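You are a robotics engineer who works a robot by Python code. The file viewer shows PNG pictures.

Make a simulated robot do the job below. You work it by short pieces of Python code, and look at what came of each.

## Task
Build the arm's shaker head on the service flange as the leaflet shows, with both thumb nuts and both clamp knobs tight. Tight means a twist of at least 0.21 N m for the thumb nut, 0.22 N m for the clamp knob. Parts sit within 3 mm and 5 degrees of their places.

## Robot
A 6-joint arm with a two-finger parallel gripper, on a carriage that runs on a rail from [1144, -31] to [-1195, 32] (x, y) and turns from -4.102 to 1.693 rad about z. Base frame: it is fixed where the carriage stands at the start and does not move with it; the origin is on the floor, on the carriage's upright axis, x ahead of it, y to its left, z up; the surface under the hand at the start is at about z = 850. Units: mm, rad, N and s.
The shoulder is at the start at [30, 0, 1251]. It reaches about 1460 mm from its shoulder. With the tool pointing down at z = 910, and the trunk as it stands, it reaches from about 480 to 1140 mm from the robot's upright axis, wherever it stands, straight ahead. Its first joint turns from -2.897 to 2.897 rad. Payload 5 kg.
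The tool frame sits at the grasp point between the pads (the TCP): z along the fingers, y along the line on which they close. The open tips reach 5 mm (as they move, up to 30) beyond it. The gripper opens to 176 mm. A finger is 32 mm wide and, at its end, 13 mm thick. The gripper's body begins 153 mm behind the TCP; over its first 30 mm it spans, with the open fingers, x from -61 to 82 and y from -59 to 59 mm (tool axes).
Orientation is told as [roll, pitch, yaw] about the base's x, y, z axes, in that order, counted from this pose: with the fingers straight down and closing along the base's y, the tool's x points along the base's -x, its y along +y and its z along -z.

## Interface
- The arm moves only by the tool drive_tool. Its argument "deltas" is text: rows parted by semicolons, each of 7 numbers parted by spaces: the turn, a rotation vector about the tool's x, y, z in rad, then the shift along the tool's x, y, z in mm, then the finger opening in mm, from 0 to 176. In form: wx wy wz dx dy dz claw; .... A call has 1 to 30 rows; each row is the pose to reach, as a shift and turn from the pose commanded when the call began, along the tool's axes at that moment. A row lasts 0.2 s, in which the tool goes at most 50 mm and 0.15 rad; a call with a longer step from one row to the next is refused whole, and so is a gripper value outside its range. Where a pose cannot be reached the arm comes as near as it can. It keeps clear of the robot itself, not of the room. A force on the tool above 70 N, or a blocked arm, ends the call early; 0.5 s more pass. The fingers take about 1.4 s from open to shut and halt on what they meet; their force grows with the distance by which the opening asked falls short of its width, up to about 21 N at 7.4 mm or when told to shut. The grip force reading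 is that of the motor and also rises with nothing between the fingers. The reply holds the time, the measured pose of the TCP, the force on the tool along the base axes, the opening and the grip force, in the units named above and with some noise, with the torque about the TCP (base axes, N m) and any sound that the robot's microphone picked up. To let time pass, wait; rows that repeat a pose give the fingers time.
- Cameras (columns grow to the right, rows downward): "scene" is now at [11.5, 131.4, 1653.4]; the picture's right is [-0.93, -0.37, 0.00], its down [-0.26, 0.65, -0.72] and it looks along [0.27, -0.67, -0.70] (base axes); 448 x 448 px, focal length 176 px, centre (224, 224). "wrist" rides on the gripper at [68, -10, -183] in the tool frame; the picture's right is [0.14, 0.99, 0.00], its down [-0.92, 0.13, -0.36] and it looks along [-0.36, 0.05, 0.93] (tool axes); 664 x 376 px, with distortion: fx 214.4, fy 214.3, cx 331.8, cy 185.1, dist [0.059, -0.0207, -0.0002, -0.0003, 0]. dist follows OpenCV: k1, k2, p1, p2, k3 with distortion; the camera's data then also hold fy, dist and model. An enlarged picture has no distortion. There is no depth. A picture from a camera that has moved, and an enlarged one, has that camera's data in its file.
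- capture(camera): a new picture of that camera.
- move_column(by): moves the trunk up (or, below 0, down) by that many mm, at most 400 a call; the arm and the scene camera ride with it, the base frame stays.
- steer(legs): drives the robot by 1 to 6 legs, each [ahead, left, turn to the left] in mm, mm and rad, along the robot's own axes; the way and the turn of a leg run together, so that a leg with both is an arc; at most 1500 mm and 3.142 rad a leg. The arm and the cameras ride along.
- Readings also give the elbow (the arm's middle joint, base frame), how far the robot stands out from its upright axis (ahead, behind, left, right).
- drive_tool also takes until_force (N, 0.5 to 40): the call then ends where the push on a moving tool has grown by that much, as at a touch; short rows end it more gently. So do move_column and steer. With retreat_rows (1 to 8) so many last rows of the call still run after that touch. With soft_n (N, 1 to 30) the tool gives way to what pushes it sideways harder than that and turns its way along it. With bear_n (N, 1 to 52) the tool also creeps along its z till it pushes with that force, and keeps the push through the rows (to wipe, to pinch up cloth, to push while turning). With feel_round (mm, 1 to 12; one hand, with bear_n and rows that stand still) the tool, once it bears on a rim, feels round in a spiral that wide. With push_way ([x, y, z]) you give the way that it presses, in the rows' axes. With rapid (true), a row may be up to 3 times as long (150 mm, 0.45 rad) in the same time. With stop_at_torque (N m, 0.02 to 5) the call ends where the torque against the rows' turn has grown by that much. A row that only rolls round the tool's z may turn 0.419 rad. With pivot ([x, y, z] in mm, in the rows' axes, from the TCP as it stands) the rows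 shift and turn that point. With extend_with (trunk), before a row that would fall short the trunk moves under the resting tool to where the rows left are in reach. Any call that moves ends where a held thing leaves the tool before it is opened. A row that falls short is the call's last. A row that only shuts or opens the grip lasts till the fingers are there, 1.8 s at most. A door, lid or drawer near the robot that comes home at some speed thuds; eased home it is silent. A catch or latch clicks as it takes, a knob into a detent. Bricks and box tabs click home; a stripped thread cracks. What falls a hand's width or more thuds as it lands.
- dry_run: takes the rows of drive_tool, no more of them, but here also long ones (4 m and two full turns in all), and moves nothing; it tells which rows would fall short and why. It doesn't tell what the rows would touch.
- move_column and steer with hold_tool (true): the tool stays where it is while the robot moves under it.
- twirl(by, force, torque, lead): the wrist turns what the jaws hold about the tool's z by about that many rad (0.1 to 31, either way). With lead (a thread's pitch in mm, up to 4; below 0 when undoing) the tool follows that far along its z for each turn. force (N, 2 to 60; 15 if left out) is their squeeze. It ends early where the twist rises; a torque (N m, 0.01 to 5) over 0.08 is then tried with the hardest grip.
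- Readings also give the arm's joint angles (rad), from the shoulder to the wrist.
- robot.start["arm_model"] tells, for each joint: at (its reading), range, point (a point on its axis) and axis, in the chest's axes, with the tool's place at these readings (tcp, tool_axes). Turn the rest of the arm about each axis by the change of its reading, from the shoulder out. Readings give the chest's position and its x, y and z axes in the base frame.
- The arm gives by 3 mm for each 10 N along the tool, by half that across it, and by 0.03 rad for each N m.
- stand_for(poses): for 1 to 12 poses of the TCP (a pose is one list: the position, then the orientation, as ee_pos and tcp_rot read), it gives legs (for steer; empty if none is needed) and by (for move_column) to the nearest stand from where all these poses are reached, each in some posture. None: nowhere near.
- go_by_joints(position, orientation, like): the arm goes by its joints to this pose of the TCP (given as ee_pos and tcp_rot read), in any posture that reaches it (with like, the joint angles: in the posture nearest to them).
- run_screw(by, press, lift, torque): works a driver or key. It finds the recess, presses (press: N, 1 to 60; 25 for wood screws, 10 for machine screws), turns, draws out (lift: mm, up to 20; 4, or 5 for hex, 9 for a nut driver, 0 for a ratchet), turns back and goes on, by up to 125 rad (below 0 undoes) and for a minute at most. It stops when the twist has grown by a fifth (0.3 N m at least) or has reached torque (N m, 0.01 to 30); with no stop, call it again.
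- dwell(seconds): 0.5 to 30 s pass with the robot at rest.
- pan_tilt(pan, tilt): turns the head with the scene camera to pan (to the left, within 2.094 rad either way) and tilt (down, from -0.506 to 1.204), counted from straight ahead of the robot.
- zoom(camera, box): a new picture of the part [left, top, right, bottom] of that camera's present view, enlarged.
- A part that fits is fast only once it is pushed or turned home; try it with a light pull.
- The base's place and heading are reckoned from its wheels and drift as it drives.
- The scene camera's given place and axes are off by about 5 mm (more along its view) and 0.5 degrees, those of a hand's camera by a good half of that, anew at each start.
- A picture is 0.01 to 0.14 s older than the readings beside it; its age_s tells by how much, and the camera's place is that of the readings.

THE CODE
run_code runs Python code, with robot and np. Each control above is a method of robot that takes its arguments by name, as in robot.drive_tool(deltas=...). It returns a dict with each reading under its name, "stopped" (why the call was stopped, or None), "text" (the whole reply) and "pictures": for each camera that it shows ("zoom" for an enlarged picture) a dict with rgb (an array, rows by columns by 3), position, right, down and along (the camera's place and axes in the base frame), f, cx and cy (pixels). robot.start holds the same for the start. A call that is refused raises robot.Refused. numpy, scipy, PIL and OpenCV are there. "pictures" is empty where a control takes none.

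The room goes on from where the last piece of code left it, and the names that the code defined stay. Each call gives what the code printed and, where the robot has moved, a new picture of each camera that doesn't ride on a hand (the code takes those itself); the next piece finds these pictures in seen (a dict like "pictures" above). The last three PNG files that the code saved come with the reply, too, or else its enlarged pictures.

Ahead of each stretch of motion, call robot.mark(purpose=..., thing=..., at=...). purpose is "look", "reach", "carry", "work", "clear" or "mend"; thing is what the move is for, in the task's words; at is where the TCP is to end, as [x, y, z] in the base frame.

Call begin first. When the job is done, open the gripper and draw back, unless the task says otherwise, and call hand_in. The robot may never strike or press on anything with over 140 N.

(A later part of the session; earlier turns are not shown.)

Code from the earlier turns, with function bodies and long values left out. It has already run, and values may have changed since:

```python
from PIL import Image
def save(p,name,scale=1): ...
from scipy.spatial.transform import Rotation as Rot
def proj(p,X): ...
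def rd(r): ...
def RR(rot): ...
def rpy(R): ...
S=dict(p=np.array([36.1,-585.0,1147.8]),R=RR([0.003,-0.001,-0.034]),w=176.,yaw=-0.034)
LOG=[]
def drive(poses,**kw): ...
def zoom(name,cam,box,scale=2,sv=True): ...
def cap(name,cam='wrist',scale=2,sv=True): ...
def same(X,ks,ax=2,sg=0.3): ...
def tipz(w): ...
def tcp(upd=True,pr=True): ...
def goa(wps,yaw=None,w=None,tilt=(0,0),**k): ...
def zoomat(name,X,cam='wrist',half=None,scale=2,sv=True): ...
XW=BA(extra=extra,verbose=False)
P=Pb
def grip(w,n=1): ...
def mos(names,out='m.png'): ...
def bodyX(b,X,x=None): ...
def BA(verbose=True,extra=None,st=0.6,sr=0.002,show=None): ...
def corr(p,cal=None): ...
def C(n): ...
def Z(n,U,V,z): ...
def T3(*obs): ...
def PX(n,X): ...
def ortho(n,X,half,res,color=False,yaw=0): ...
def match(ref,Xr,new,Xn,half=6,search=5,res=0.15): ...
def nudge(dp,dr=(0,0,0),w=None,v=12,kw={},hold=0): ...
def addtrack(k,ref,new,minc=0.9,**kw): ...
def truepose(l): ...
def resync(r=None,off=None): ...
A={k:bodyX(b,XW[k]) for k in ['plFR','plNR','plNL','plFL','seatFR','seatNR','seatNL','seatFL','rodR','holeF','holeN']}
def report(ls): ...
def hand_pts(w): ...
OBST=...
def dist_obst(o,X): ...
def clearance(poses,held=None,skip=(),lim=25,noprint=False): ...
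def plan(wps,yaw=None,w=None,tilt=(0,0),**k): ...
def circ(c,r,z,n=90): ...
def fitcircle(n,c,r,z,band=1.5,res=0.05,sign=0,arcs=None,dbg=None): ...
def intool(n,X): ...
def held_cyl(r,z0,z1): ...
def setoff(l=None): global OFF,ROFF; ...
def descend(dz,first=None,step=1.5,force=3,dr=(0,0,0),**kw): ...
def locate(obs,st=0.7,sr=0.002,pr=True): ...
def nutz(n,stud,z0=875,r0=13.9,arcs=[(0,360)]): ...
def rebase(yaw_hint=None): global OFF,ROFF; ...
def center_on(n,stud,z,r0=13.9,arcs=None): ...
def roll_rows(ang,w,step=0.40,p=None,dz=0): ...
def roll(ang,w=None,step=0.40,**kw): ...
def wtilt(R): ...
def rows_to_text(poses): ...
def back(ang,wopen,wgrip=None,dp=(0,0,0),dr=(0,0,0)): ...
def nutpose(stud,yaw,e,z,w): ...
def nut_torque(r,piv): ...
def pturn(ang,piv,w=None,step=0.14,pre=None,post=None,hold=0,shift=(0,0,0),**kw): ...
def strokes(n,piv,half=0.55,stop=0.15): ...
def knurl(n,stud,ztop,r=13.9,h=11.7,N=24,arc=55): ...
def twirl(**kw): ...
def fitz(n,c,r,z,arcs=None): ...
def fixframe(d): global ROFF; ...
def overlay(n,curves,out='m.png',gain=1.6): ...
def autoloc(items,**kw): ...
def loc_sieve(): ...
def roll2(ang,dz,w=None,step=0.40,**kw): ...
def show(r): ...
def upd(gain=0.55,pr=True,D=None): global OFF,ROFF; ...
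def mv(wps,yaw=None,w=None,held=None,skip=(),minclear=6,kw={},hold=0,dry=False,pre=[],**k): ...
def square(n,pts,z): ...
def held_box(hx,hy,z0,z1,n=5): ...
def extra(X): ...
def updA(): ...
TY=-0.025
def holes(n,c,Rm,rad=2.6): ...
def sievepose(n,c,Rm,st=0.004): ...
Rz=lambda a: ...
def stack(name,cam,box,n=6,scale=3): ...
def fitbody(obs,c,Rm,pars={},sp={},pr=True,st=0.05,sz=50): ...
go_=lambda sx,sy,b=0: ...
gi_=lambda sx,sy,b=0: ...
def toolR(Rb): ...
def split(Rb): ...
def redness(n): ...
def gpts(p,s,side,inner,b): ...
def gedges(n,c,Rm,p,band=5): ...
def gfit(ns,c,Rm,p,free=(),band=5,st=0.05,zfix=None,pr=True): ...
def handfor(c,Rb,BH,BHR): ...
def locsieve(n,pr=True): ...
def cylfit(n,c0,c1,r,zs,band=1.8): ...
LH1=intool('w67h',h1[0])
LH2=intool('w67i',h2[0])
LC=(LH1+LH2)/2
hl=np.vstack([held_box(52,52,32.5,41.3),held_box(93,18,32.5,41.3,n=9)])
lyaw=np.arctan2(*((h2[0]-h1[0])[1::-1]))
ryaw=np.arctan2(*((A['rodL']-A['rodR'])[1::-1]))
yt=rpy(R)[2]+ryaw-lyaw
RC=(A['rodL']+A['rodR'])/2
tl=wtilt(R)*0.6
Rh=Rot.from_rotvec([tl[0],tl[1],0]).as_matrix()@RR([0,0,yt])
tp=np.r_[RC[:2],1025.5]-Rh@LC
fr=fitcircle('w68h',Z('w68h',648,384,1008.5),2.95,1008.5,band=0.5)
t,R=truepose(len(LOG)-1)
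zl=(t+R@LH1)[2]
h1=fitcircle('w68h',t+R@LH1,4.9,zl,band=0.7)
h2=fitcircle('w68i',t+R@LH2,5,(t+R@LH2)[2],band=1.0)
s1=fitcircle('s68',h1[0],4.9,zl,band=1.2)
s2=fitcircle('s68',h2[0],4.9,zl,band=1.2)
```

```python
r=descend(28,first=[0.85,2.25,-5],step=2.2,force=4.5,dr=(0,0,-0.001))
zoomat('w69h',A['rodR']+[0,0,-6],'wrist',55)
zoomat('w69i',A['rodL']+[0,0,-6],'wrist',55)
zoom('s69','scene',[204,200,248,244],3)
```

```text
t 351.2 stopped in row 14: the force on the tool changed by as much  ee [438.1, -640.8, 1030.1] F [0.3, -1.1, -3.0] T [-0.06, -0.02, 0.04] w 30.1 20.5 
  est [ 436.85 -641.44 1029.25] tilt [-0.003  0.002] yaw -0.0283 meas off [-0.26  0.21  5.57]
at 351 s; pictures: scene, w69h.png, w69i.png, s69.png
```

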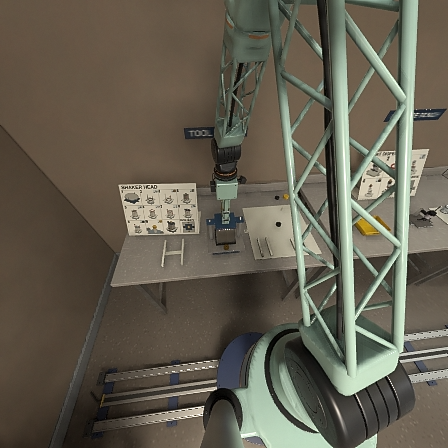

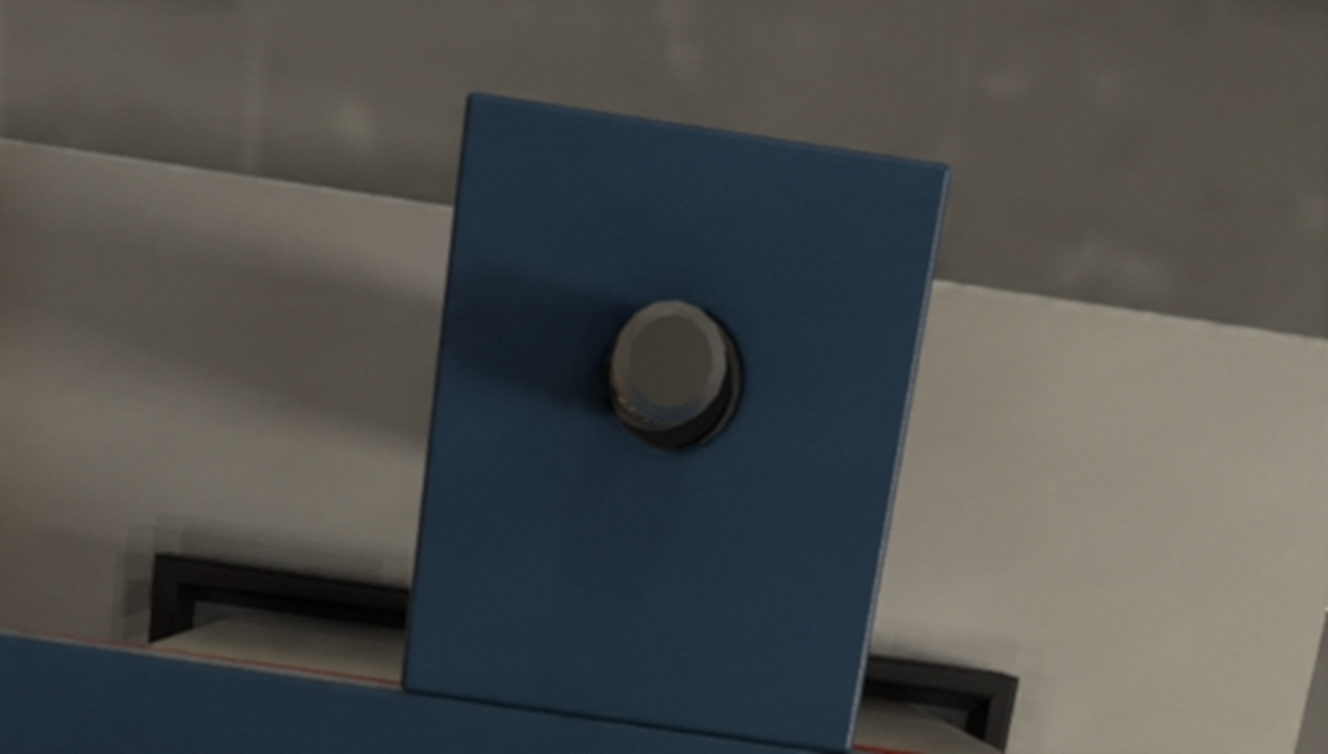

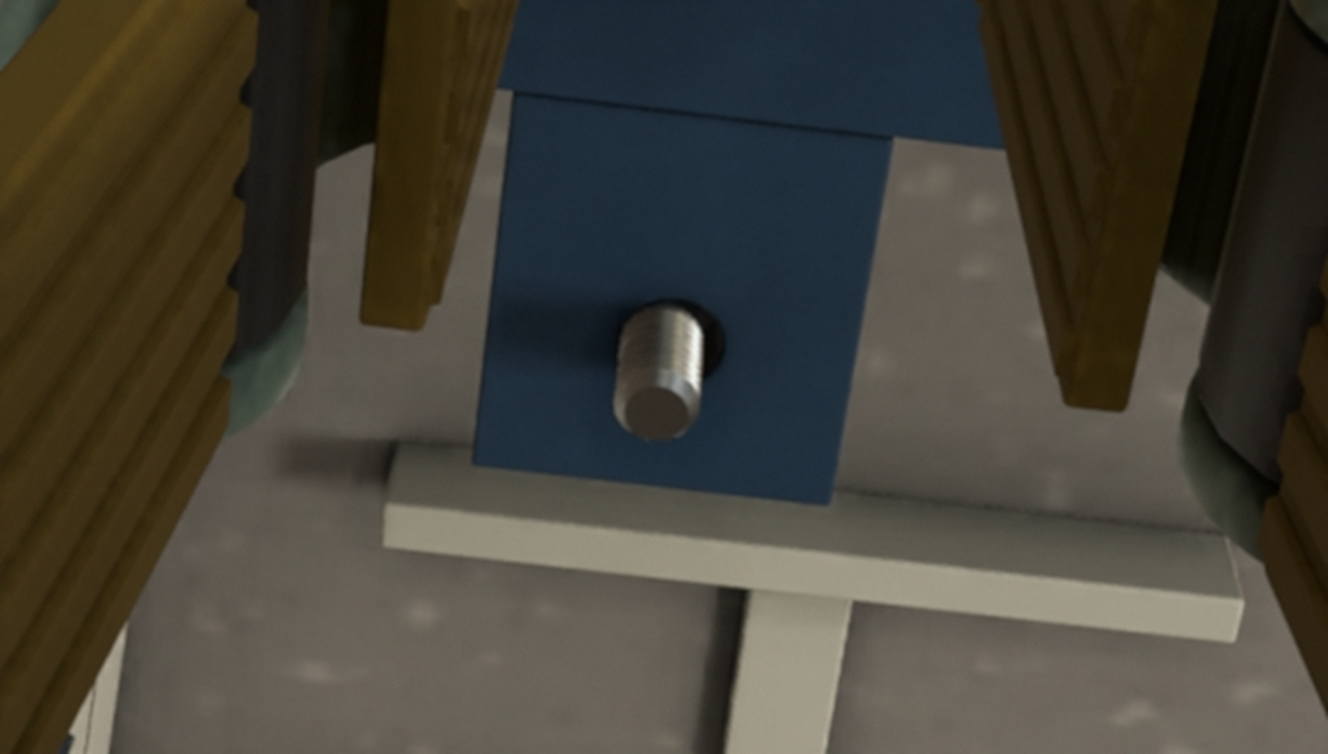

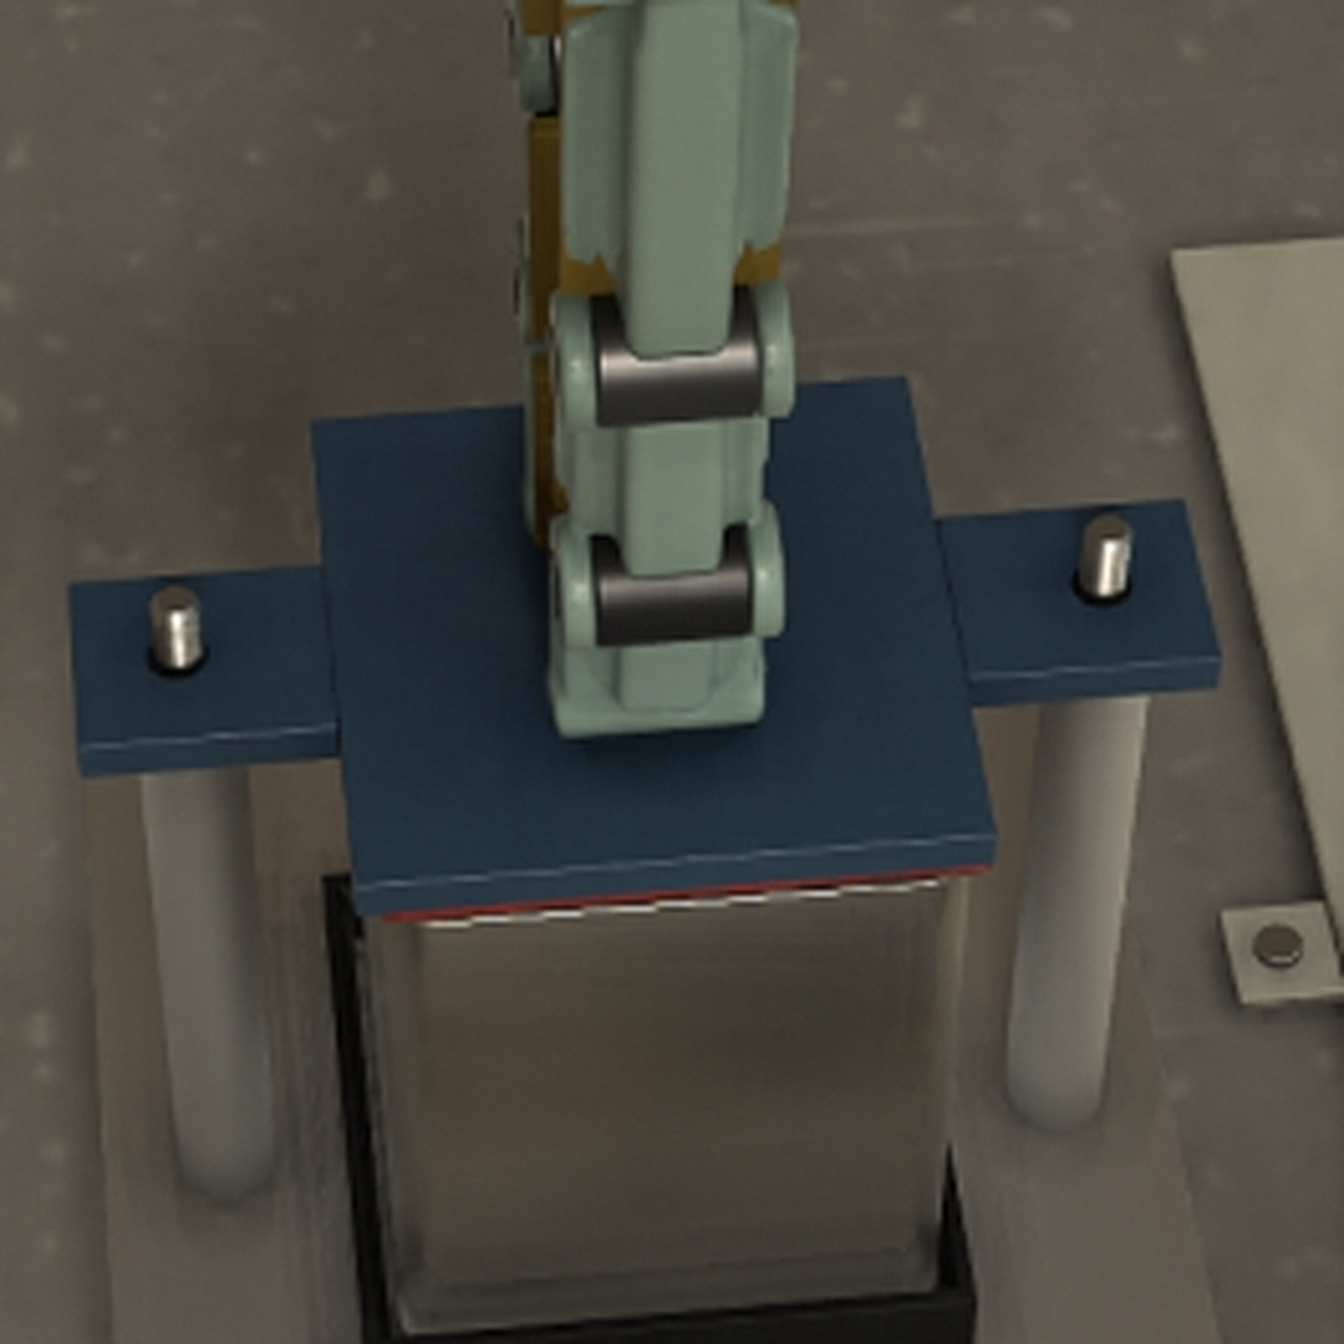

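```python
p0=S['p'].copy(); R_=S['R'].copy()
drive([(p0+[-0.6,-0.7,0],R_,S['w']),(p0+[-0.6,-0.7,-1.2],R_,S['w'])]); upd(0.3)
t,R=truepose(len(LOG)-1)
OBST.pop('svk'); OBST['lid']=('b',436.8,-642.3,52,52,TY,996.6); OBST['ears']=('b',436.8,-642.3,93,18,TY,996.6); OBST['spout']=('c',436.8,-642.3,15,1024.6)
robot.mark(purpose='clear',thing='lid',at=[436.5,-642.3,1066])
pre=[(S['p'].copy(),S['R'].copy(),44.0)]
r=mv([[t[0],t[1],1066]],w=46,pre=pre,skip=('spout','lid','ears'),v=30)
zoomat('w70',[436.8,-642.3,1024],'wrist',55)
zoomat('w70h',A['rodR']+[0,0,-6],'wrist',55,sv=False)
zoomat('w70i',A['rodL']+[0,0,-6],'wrist',55,sv=False)
zoomat('w70f',[436.8,-642.3,996],'wrist',175)
zoom('s70','scene',[204,200,248,244],3)
```

```text
t 351.8  ee [436.8, -641.9, 1029.3] F [0.6, -0.1, 0.0] T [0.08, -0.01, -0.04] w 30.1 20.7 
  est [ 436.55 -642.01 1028.29] tilt [-0.004 -0.   ] yaw -0.028 meas off [ 0.31 -0.53  6.35]
  rows 3 clear {'tube': (18.3, 0), 'sieve': (9.7, 0)}
t 353.2  ee [436.6, -641.8, 1066.8] F [0.8, 0.6, -0.4] T [0.0, 0.04, 0.03] w 48.6 0.0 
  est [ 436.68 -641.59 1065.9 ] tilt [0.002 0.005] yaw -0.0272 meas off [-0.15 -0.11  5.64]
at 353 s; pictures: scene, w70.png, w70f.png, s70.png
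```

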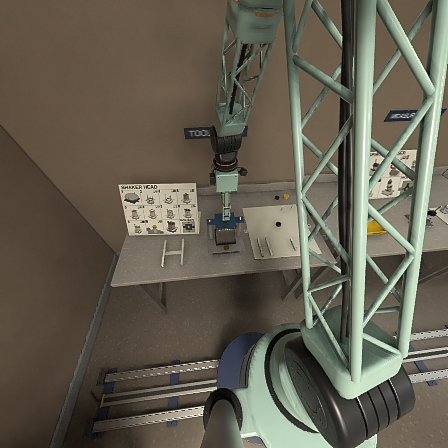

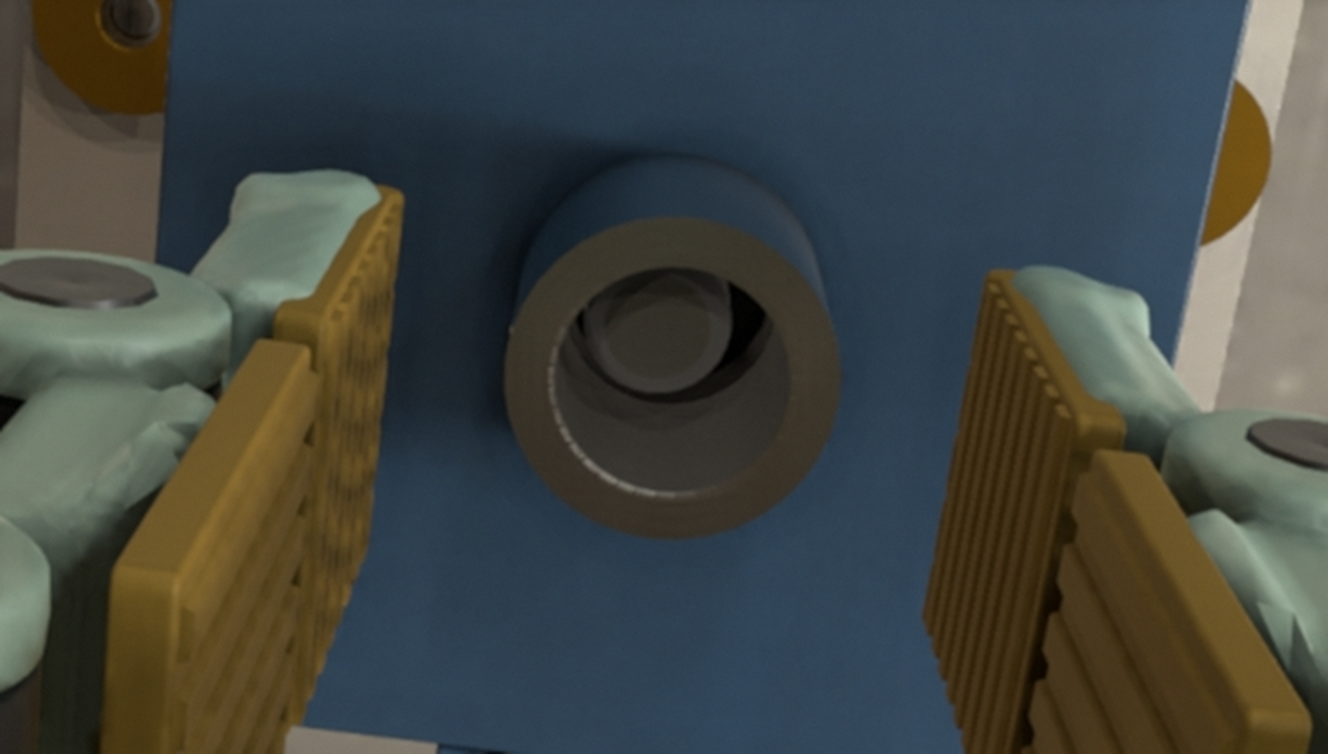

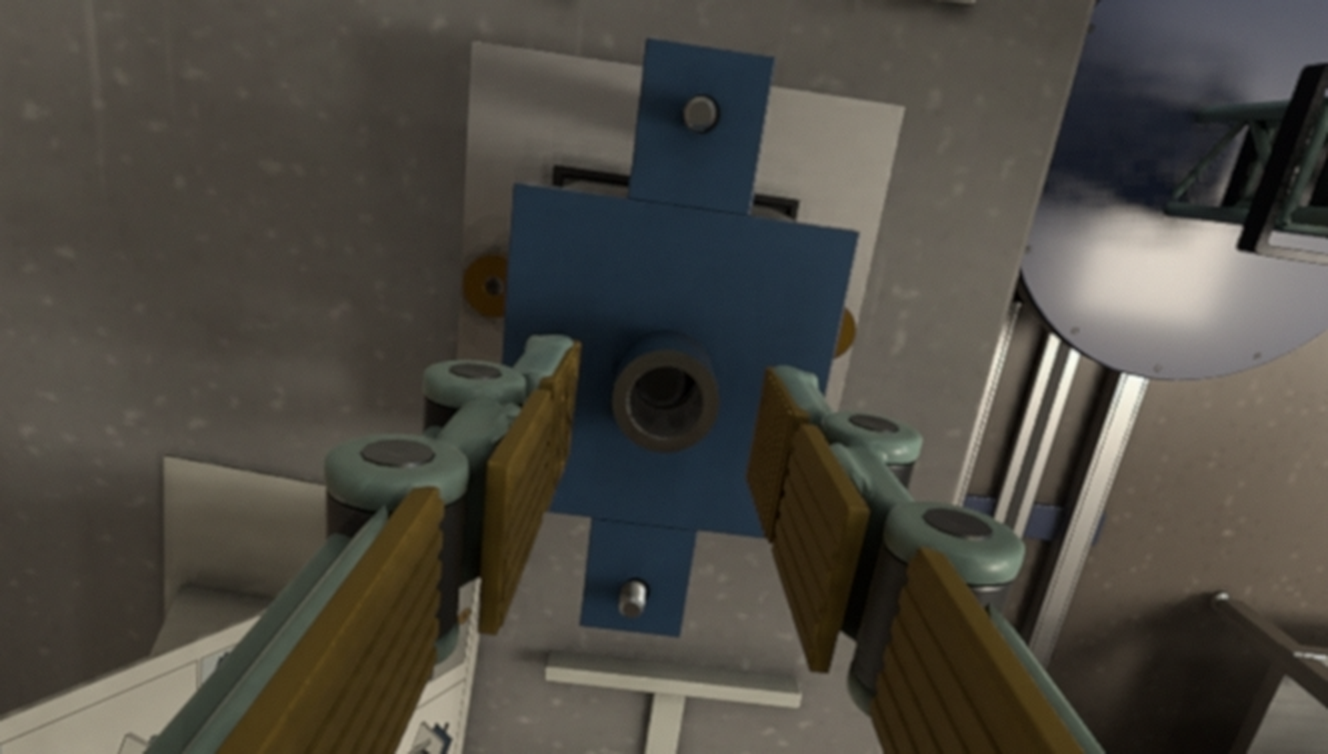

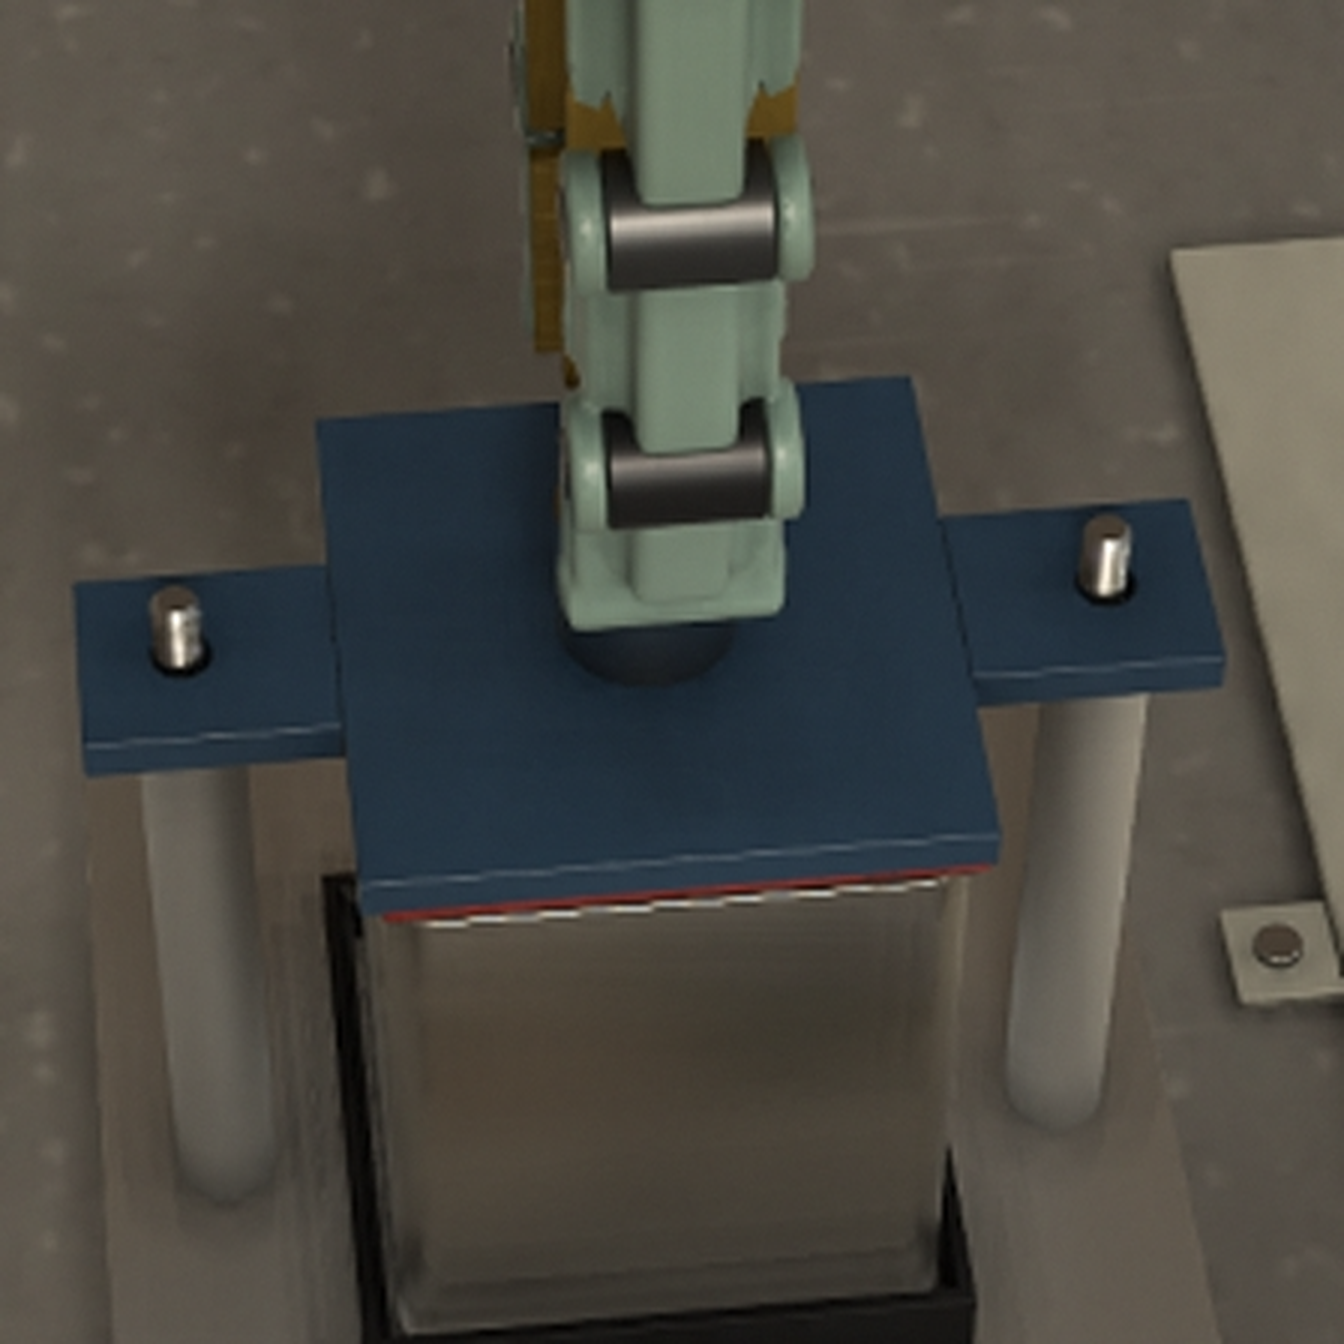

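```python
zoomat('w70a',XW['screwL'],'wrist',sv=False); zoomat('w70b',XW['board2'],'wrist',sv=False)
autoloc([('screwL','w5d','w70a'),('board2','w5e','w70b')])
save(P['w70h'],'w70h.png',2); save(P['w70i'],'w70i.png',2)
rR=fitcircle('w70h',A['rodR'],2.95,1008.7,band=0.7); rL=fitcircle('w70i',A['rodL'],2.95,1008.7,band=0.7); sp=fitcircle('w70',[436.6,-642],15,1024.6,band=2)
print(rR,rL,sp,np.linalg.norm(rR[0]-rL[0]))
```

```text
1 marks
located [ 436.29 -641.65 1065.96] [ 0.002  0.006 -0.027] moved [-0.39 -0.06  0.05] res [-0.  -0.2]
(array([ 361.133, -640.281, 1008.7  ]), 2.97, 0.041, 114) (array([ 513.668, -644.244, 1008.7  ]), 3.04, 0.083, 101) (array([ 436.82 , -641.344, 1024.6  ]), 14.99, 0.032, 120) 152.58630234865183
at 353 s; pictures: w70h.png, w70i.png
```

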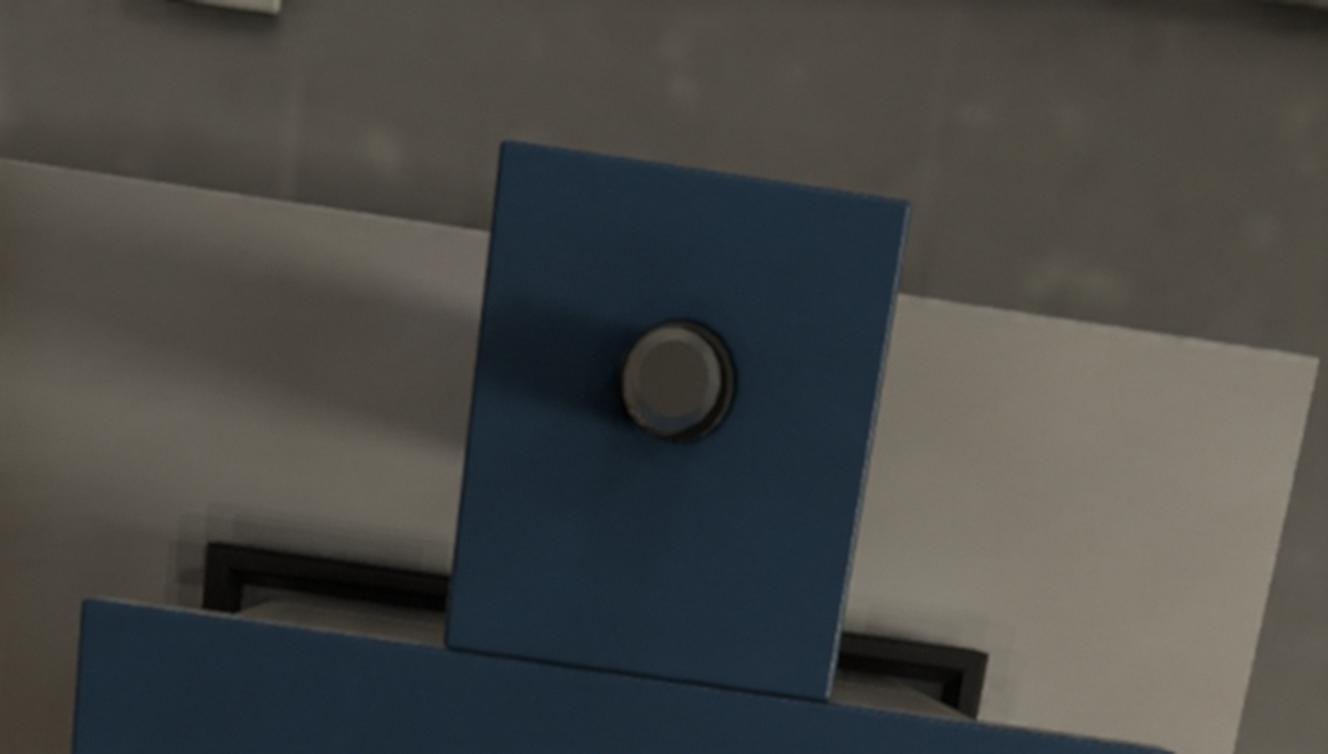

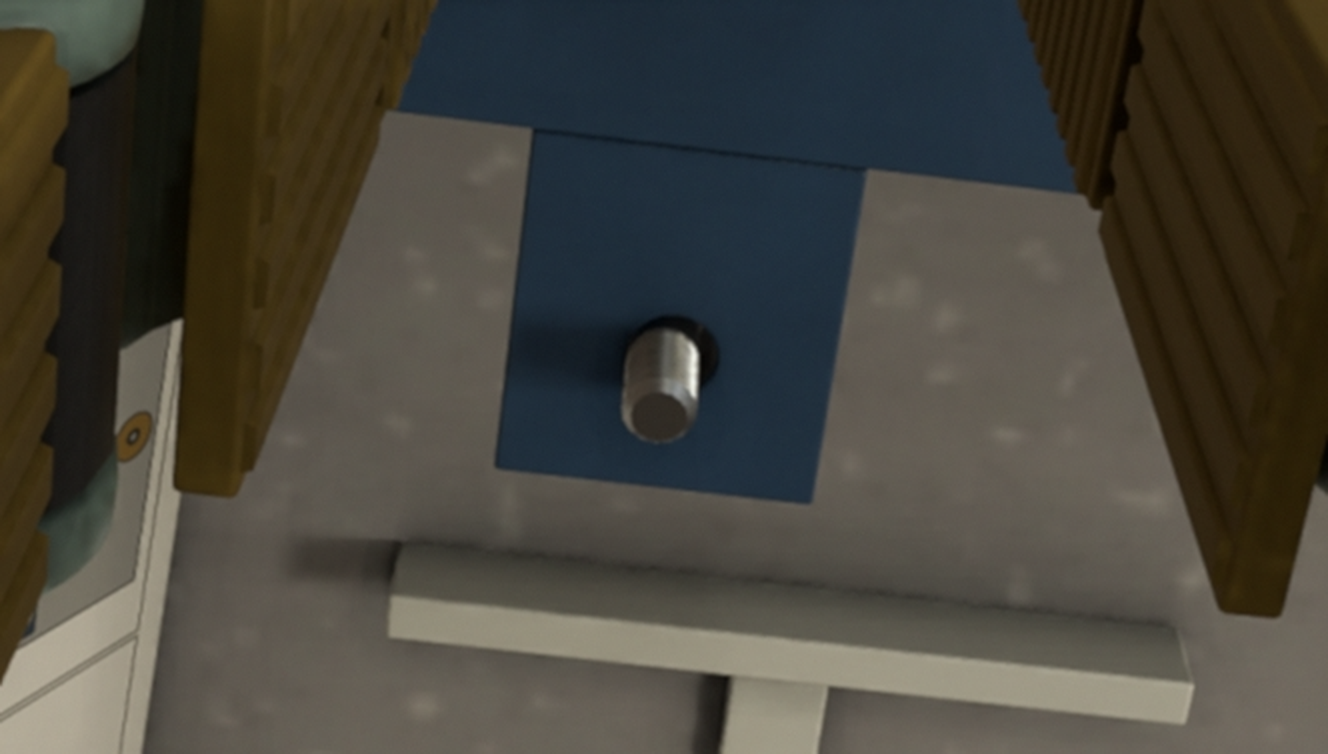

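```python
RODR=np.array([360.83,-640.53,1008.8]); RODL=np.array([512.8,-644.4,1008.8])
locate([(RODR,'w70h',*PX('w70h',rR[0])[0]),(RODL,'w70i',*PX('w70i',rL[0])[0])],st=1.0,sr=0.001)
sp=fitcircle('w70',[436.4,-641.6],15,1024.7,band=1); print(sp); SPOUT=sp[0].copy()
LZ=996.7
LM=dict(eRF=Z('w70h',501,141,LZ),eRN=Z('w70h',911,201,LZ),lRF=Z('w70h',83,598,LZ),iRF=Z('w70h',445,647,LZ),iRN=Z('w70h',831,700,LZ),eLF=Z('w70i',495,467,LZ),eLN=Z('w70i',812,503,LZ),iLF=Z('w70i',532,128,LZ),iLN=Z('w70i',867,169,LZ),lRN=Z('w70f',859,232,LZ))
for k,v in LM.items(): print(k,v.round(2),(Rz(-TY)@(v-SPOUT)).round(2))
print('knobA',T3(('w65',112,529),('s65',79,154)),XW['knobA'])
robot.mark(purpose='reach',thing='clamp knob',at=[87.9,-725.2,836])
OBST['knobA']=('c',87.9,-725.2,17,823.5)
r=mv([[405,-650,1076],[240,-700,1060],[87.9,-725.2,940],[87.9,-725.2,868]],yaw=0.95,w=52,v=45,blend=50,rot_span=(0.1,0.9))
zoomat('w71',XW['knobA'],'wrist',55)
zoomat('s71',XW['knobA'],'scene',15,3)
```

```text
located [ 435.95 -641.83 1065.25] [ 0.002  0.006 -0.026] moved [-0.34 -0.18 -0.71] res [-0.3  0.1  0.3 -0.3]
(array([ 436.236, -641.56 , 1024.7  ]), 14.92, 0.049, 120)
eRF [ 343.33 -657.04  996.7 ] [-92.49 -17.8  -28.  ]
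eRN [ 344.07 -621.45  996.7 ] [-92.64  17.8  -28.  ]
lRF [ 384.17 -690.9   996.7 ] [-50.82 -50.63 -28.  ]
iRF [ 384.82 -657.94  996.7 ] [-51.   -17.66 -28.  ]
iRN [ 385.58 -622.28  996.7 ] [-51.12  18.01 -28.  ]
eLF [ 528.12 -661.66  996.7 ] [ 92.35 -17.8  -28.  ]
eLN [ 528.99 -626.06  996.7 ] [ 92.34  17.81 -28.  ]
iLF [ 486.47 -660.78  996.7 ] [ 50.7  -17.96 -28.  ]
iLN [ 487.43 -625.04  996.7 ] [ 50.76  17.8  -28.  ]
lRN [ 386.94 -590.    996.7 ] [-50.57  50.31 -28.  ]
knobA (array([  85.992, -725.937,  820.986]), [0.07, 0.07]) [  87.865 -725.165  823.296]
  rows 14 clear {'knobA': (17.0, 13), 'spout': (14.1, 0)}
t 356.5  ee [87.6, -726.4, 870.4] F [1.4, -0.3, 0.6] T [-0.02, -0.03, 0.02] w 51.6 0.1 
  est [  87.77 -726.27  869.78] tilt [ 0.    -0.001] yaw 0.9454 meas off [-1.15 -1.96  7.21]
at 356 s; pictures: scene, w71.png, s71.png
```

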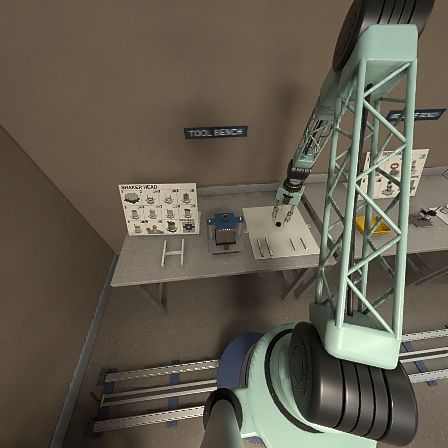

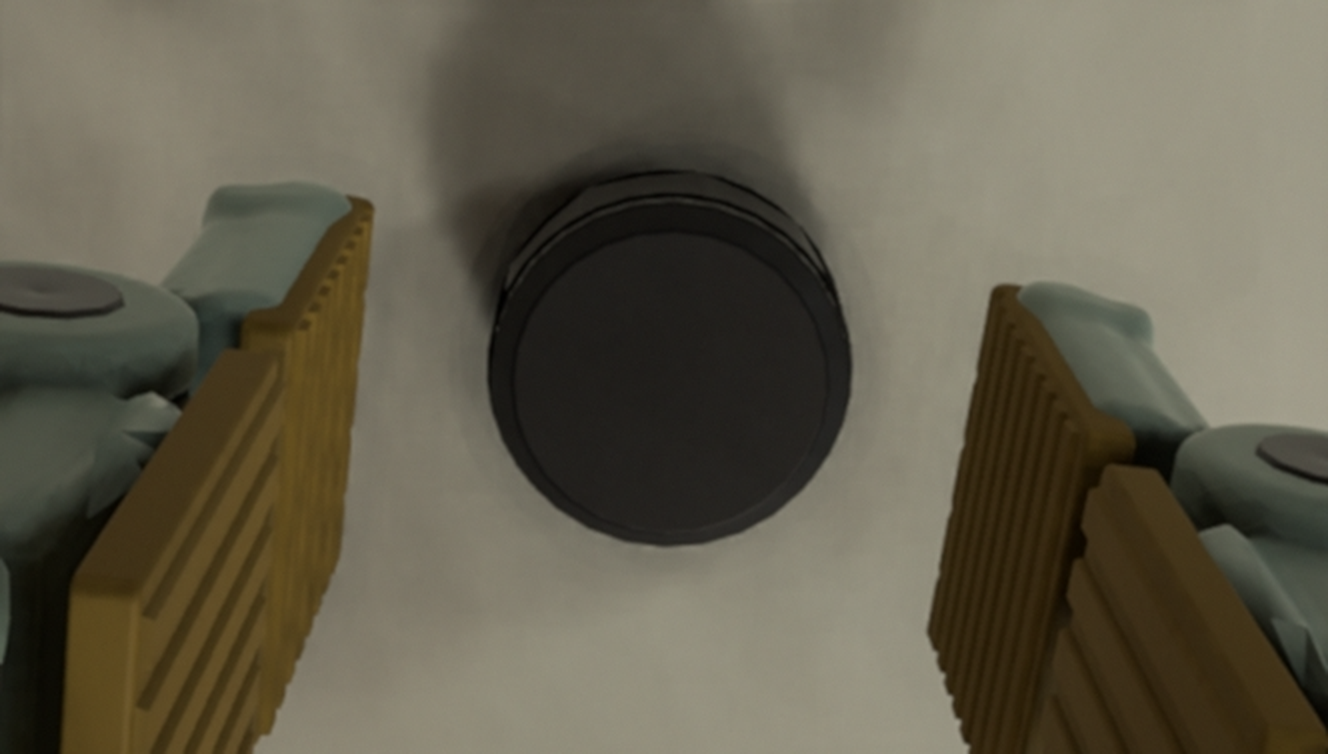

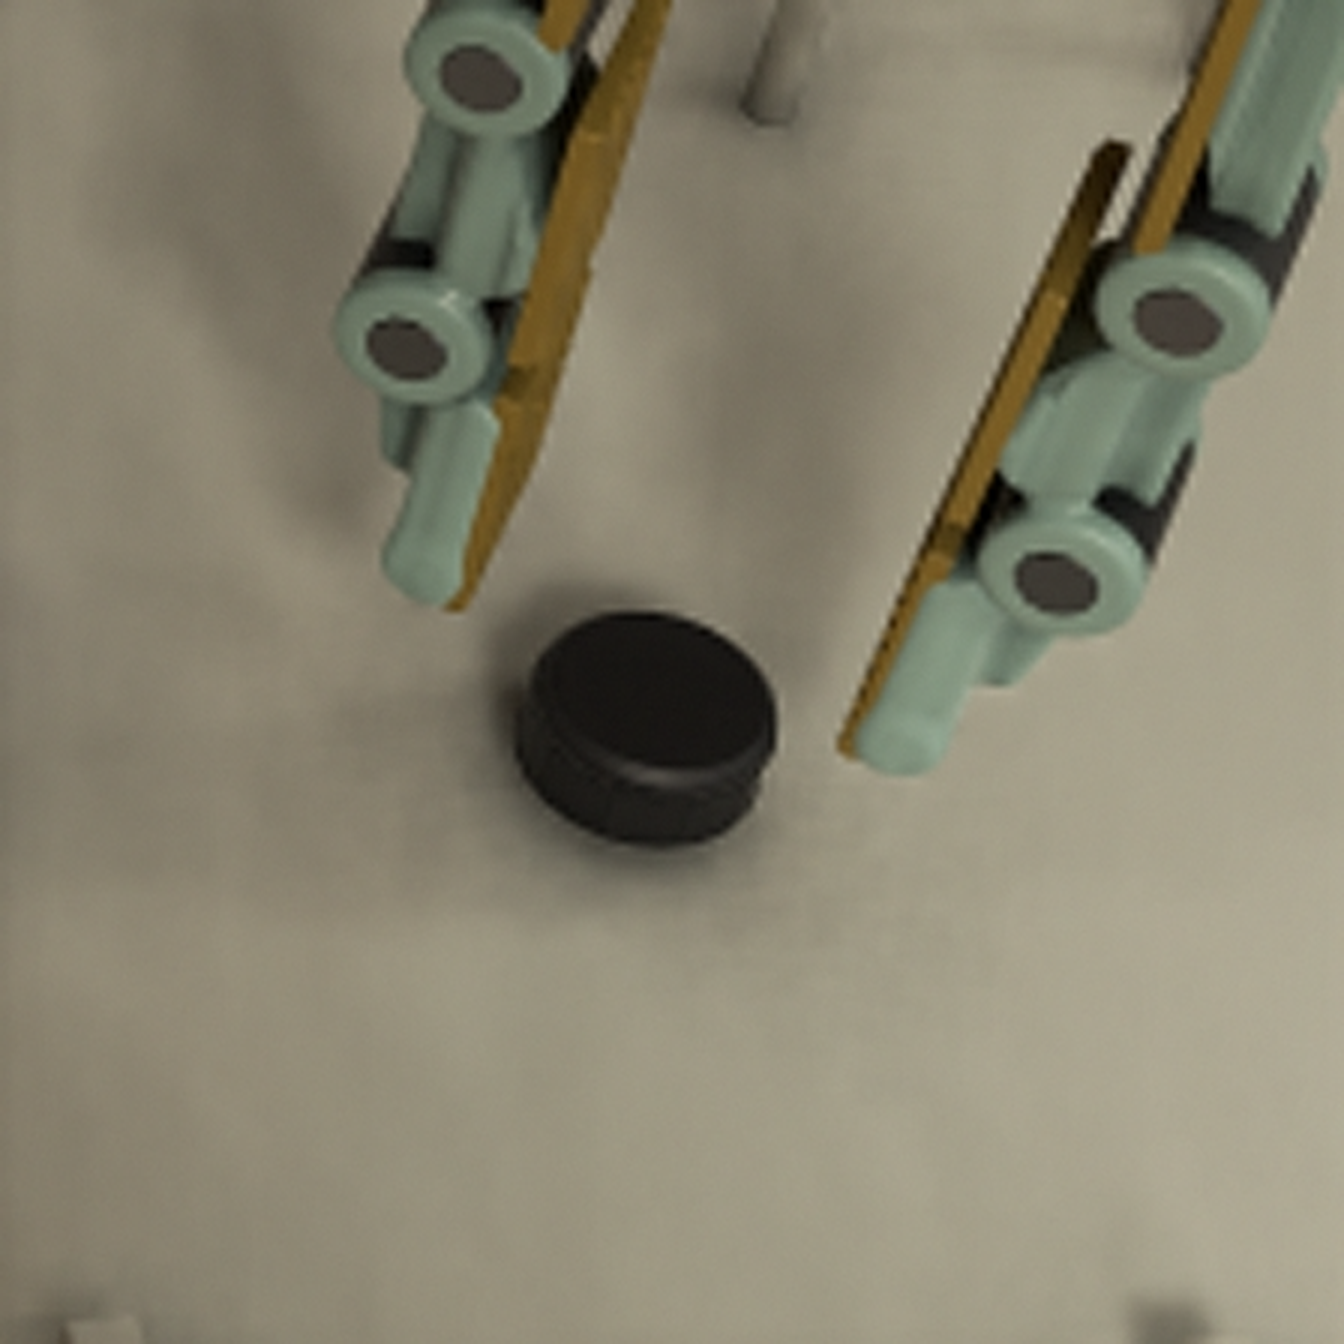

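```python
def stackat(name,X,cam,half,scale,n=6):
    z=zoomat(name,X,cam,half,scale,sv=False); p=corr(cap('_tmp',cam,sv=False)); 
    u,v=proj(p,X)[0]; hw=half; hh=hw*0.565 if cam=='wrist' else hw
    return stack(name,cam,[u-hw,v-hh,u+hw,v+hh],n,scale)
def bright(n,out,g=0.55,crop=None,k=1):
    im=Image.open(n+'.png').convert('RGB')
    if crop: im=im.crop(crop); im=im.resize((im.width*k,im.height*k),Image.BICUBIC)
    a=np.asarray(im)/255.; Image.fromarray((np.clip(a*1.8,0,1)**g*255).astype(np.uint8)).save(out)
stackat('w71',XW['knobA'],'wrist',55,2); stackat('s71',XW['knobA'],'scene',15,3)
for z in (821,823.3):
    print(z,fitcircle('w71',XW['knobA'],14.6,z,band=1.0),fitcircle('w71',XW['knobA'],17,z-2.2,band=1.0,arcs=[(0,180)]))
bright('w71','m.png'); bright('s71','m2.png',crop=(470,560,830,900),k=3)
```

```text
821 (array([  87.878, -723.892,  821.   ]), 14.23, 0.042, 116) (array([  87.708, -724.16 ,  818.8  ]), 16.87, 0.041, 60)
823.3 (array([  87.583, -724.511,  823.3  ]), 14.07, 0.05, 115) (array([  87.413, -724.749,  821.1  ]), 16.7, 0.041, 60)
at 356 s; pictures: s71.png, m.png, m2.png
```

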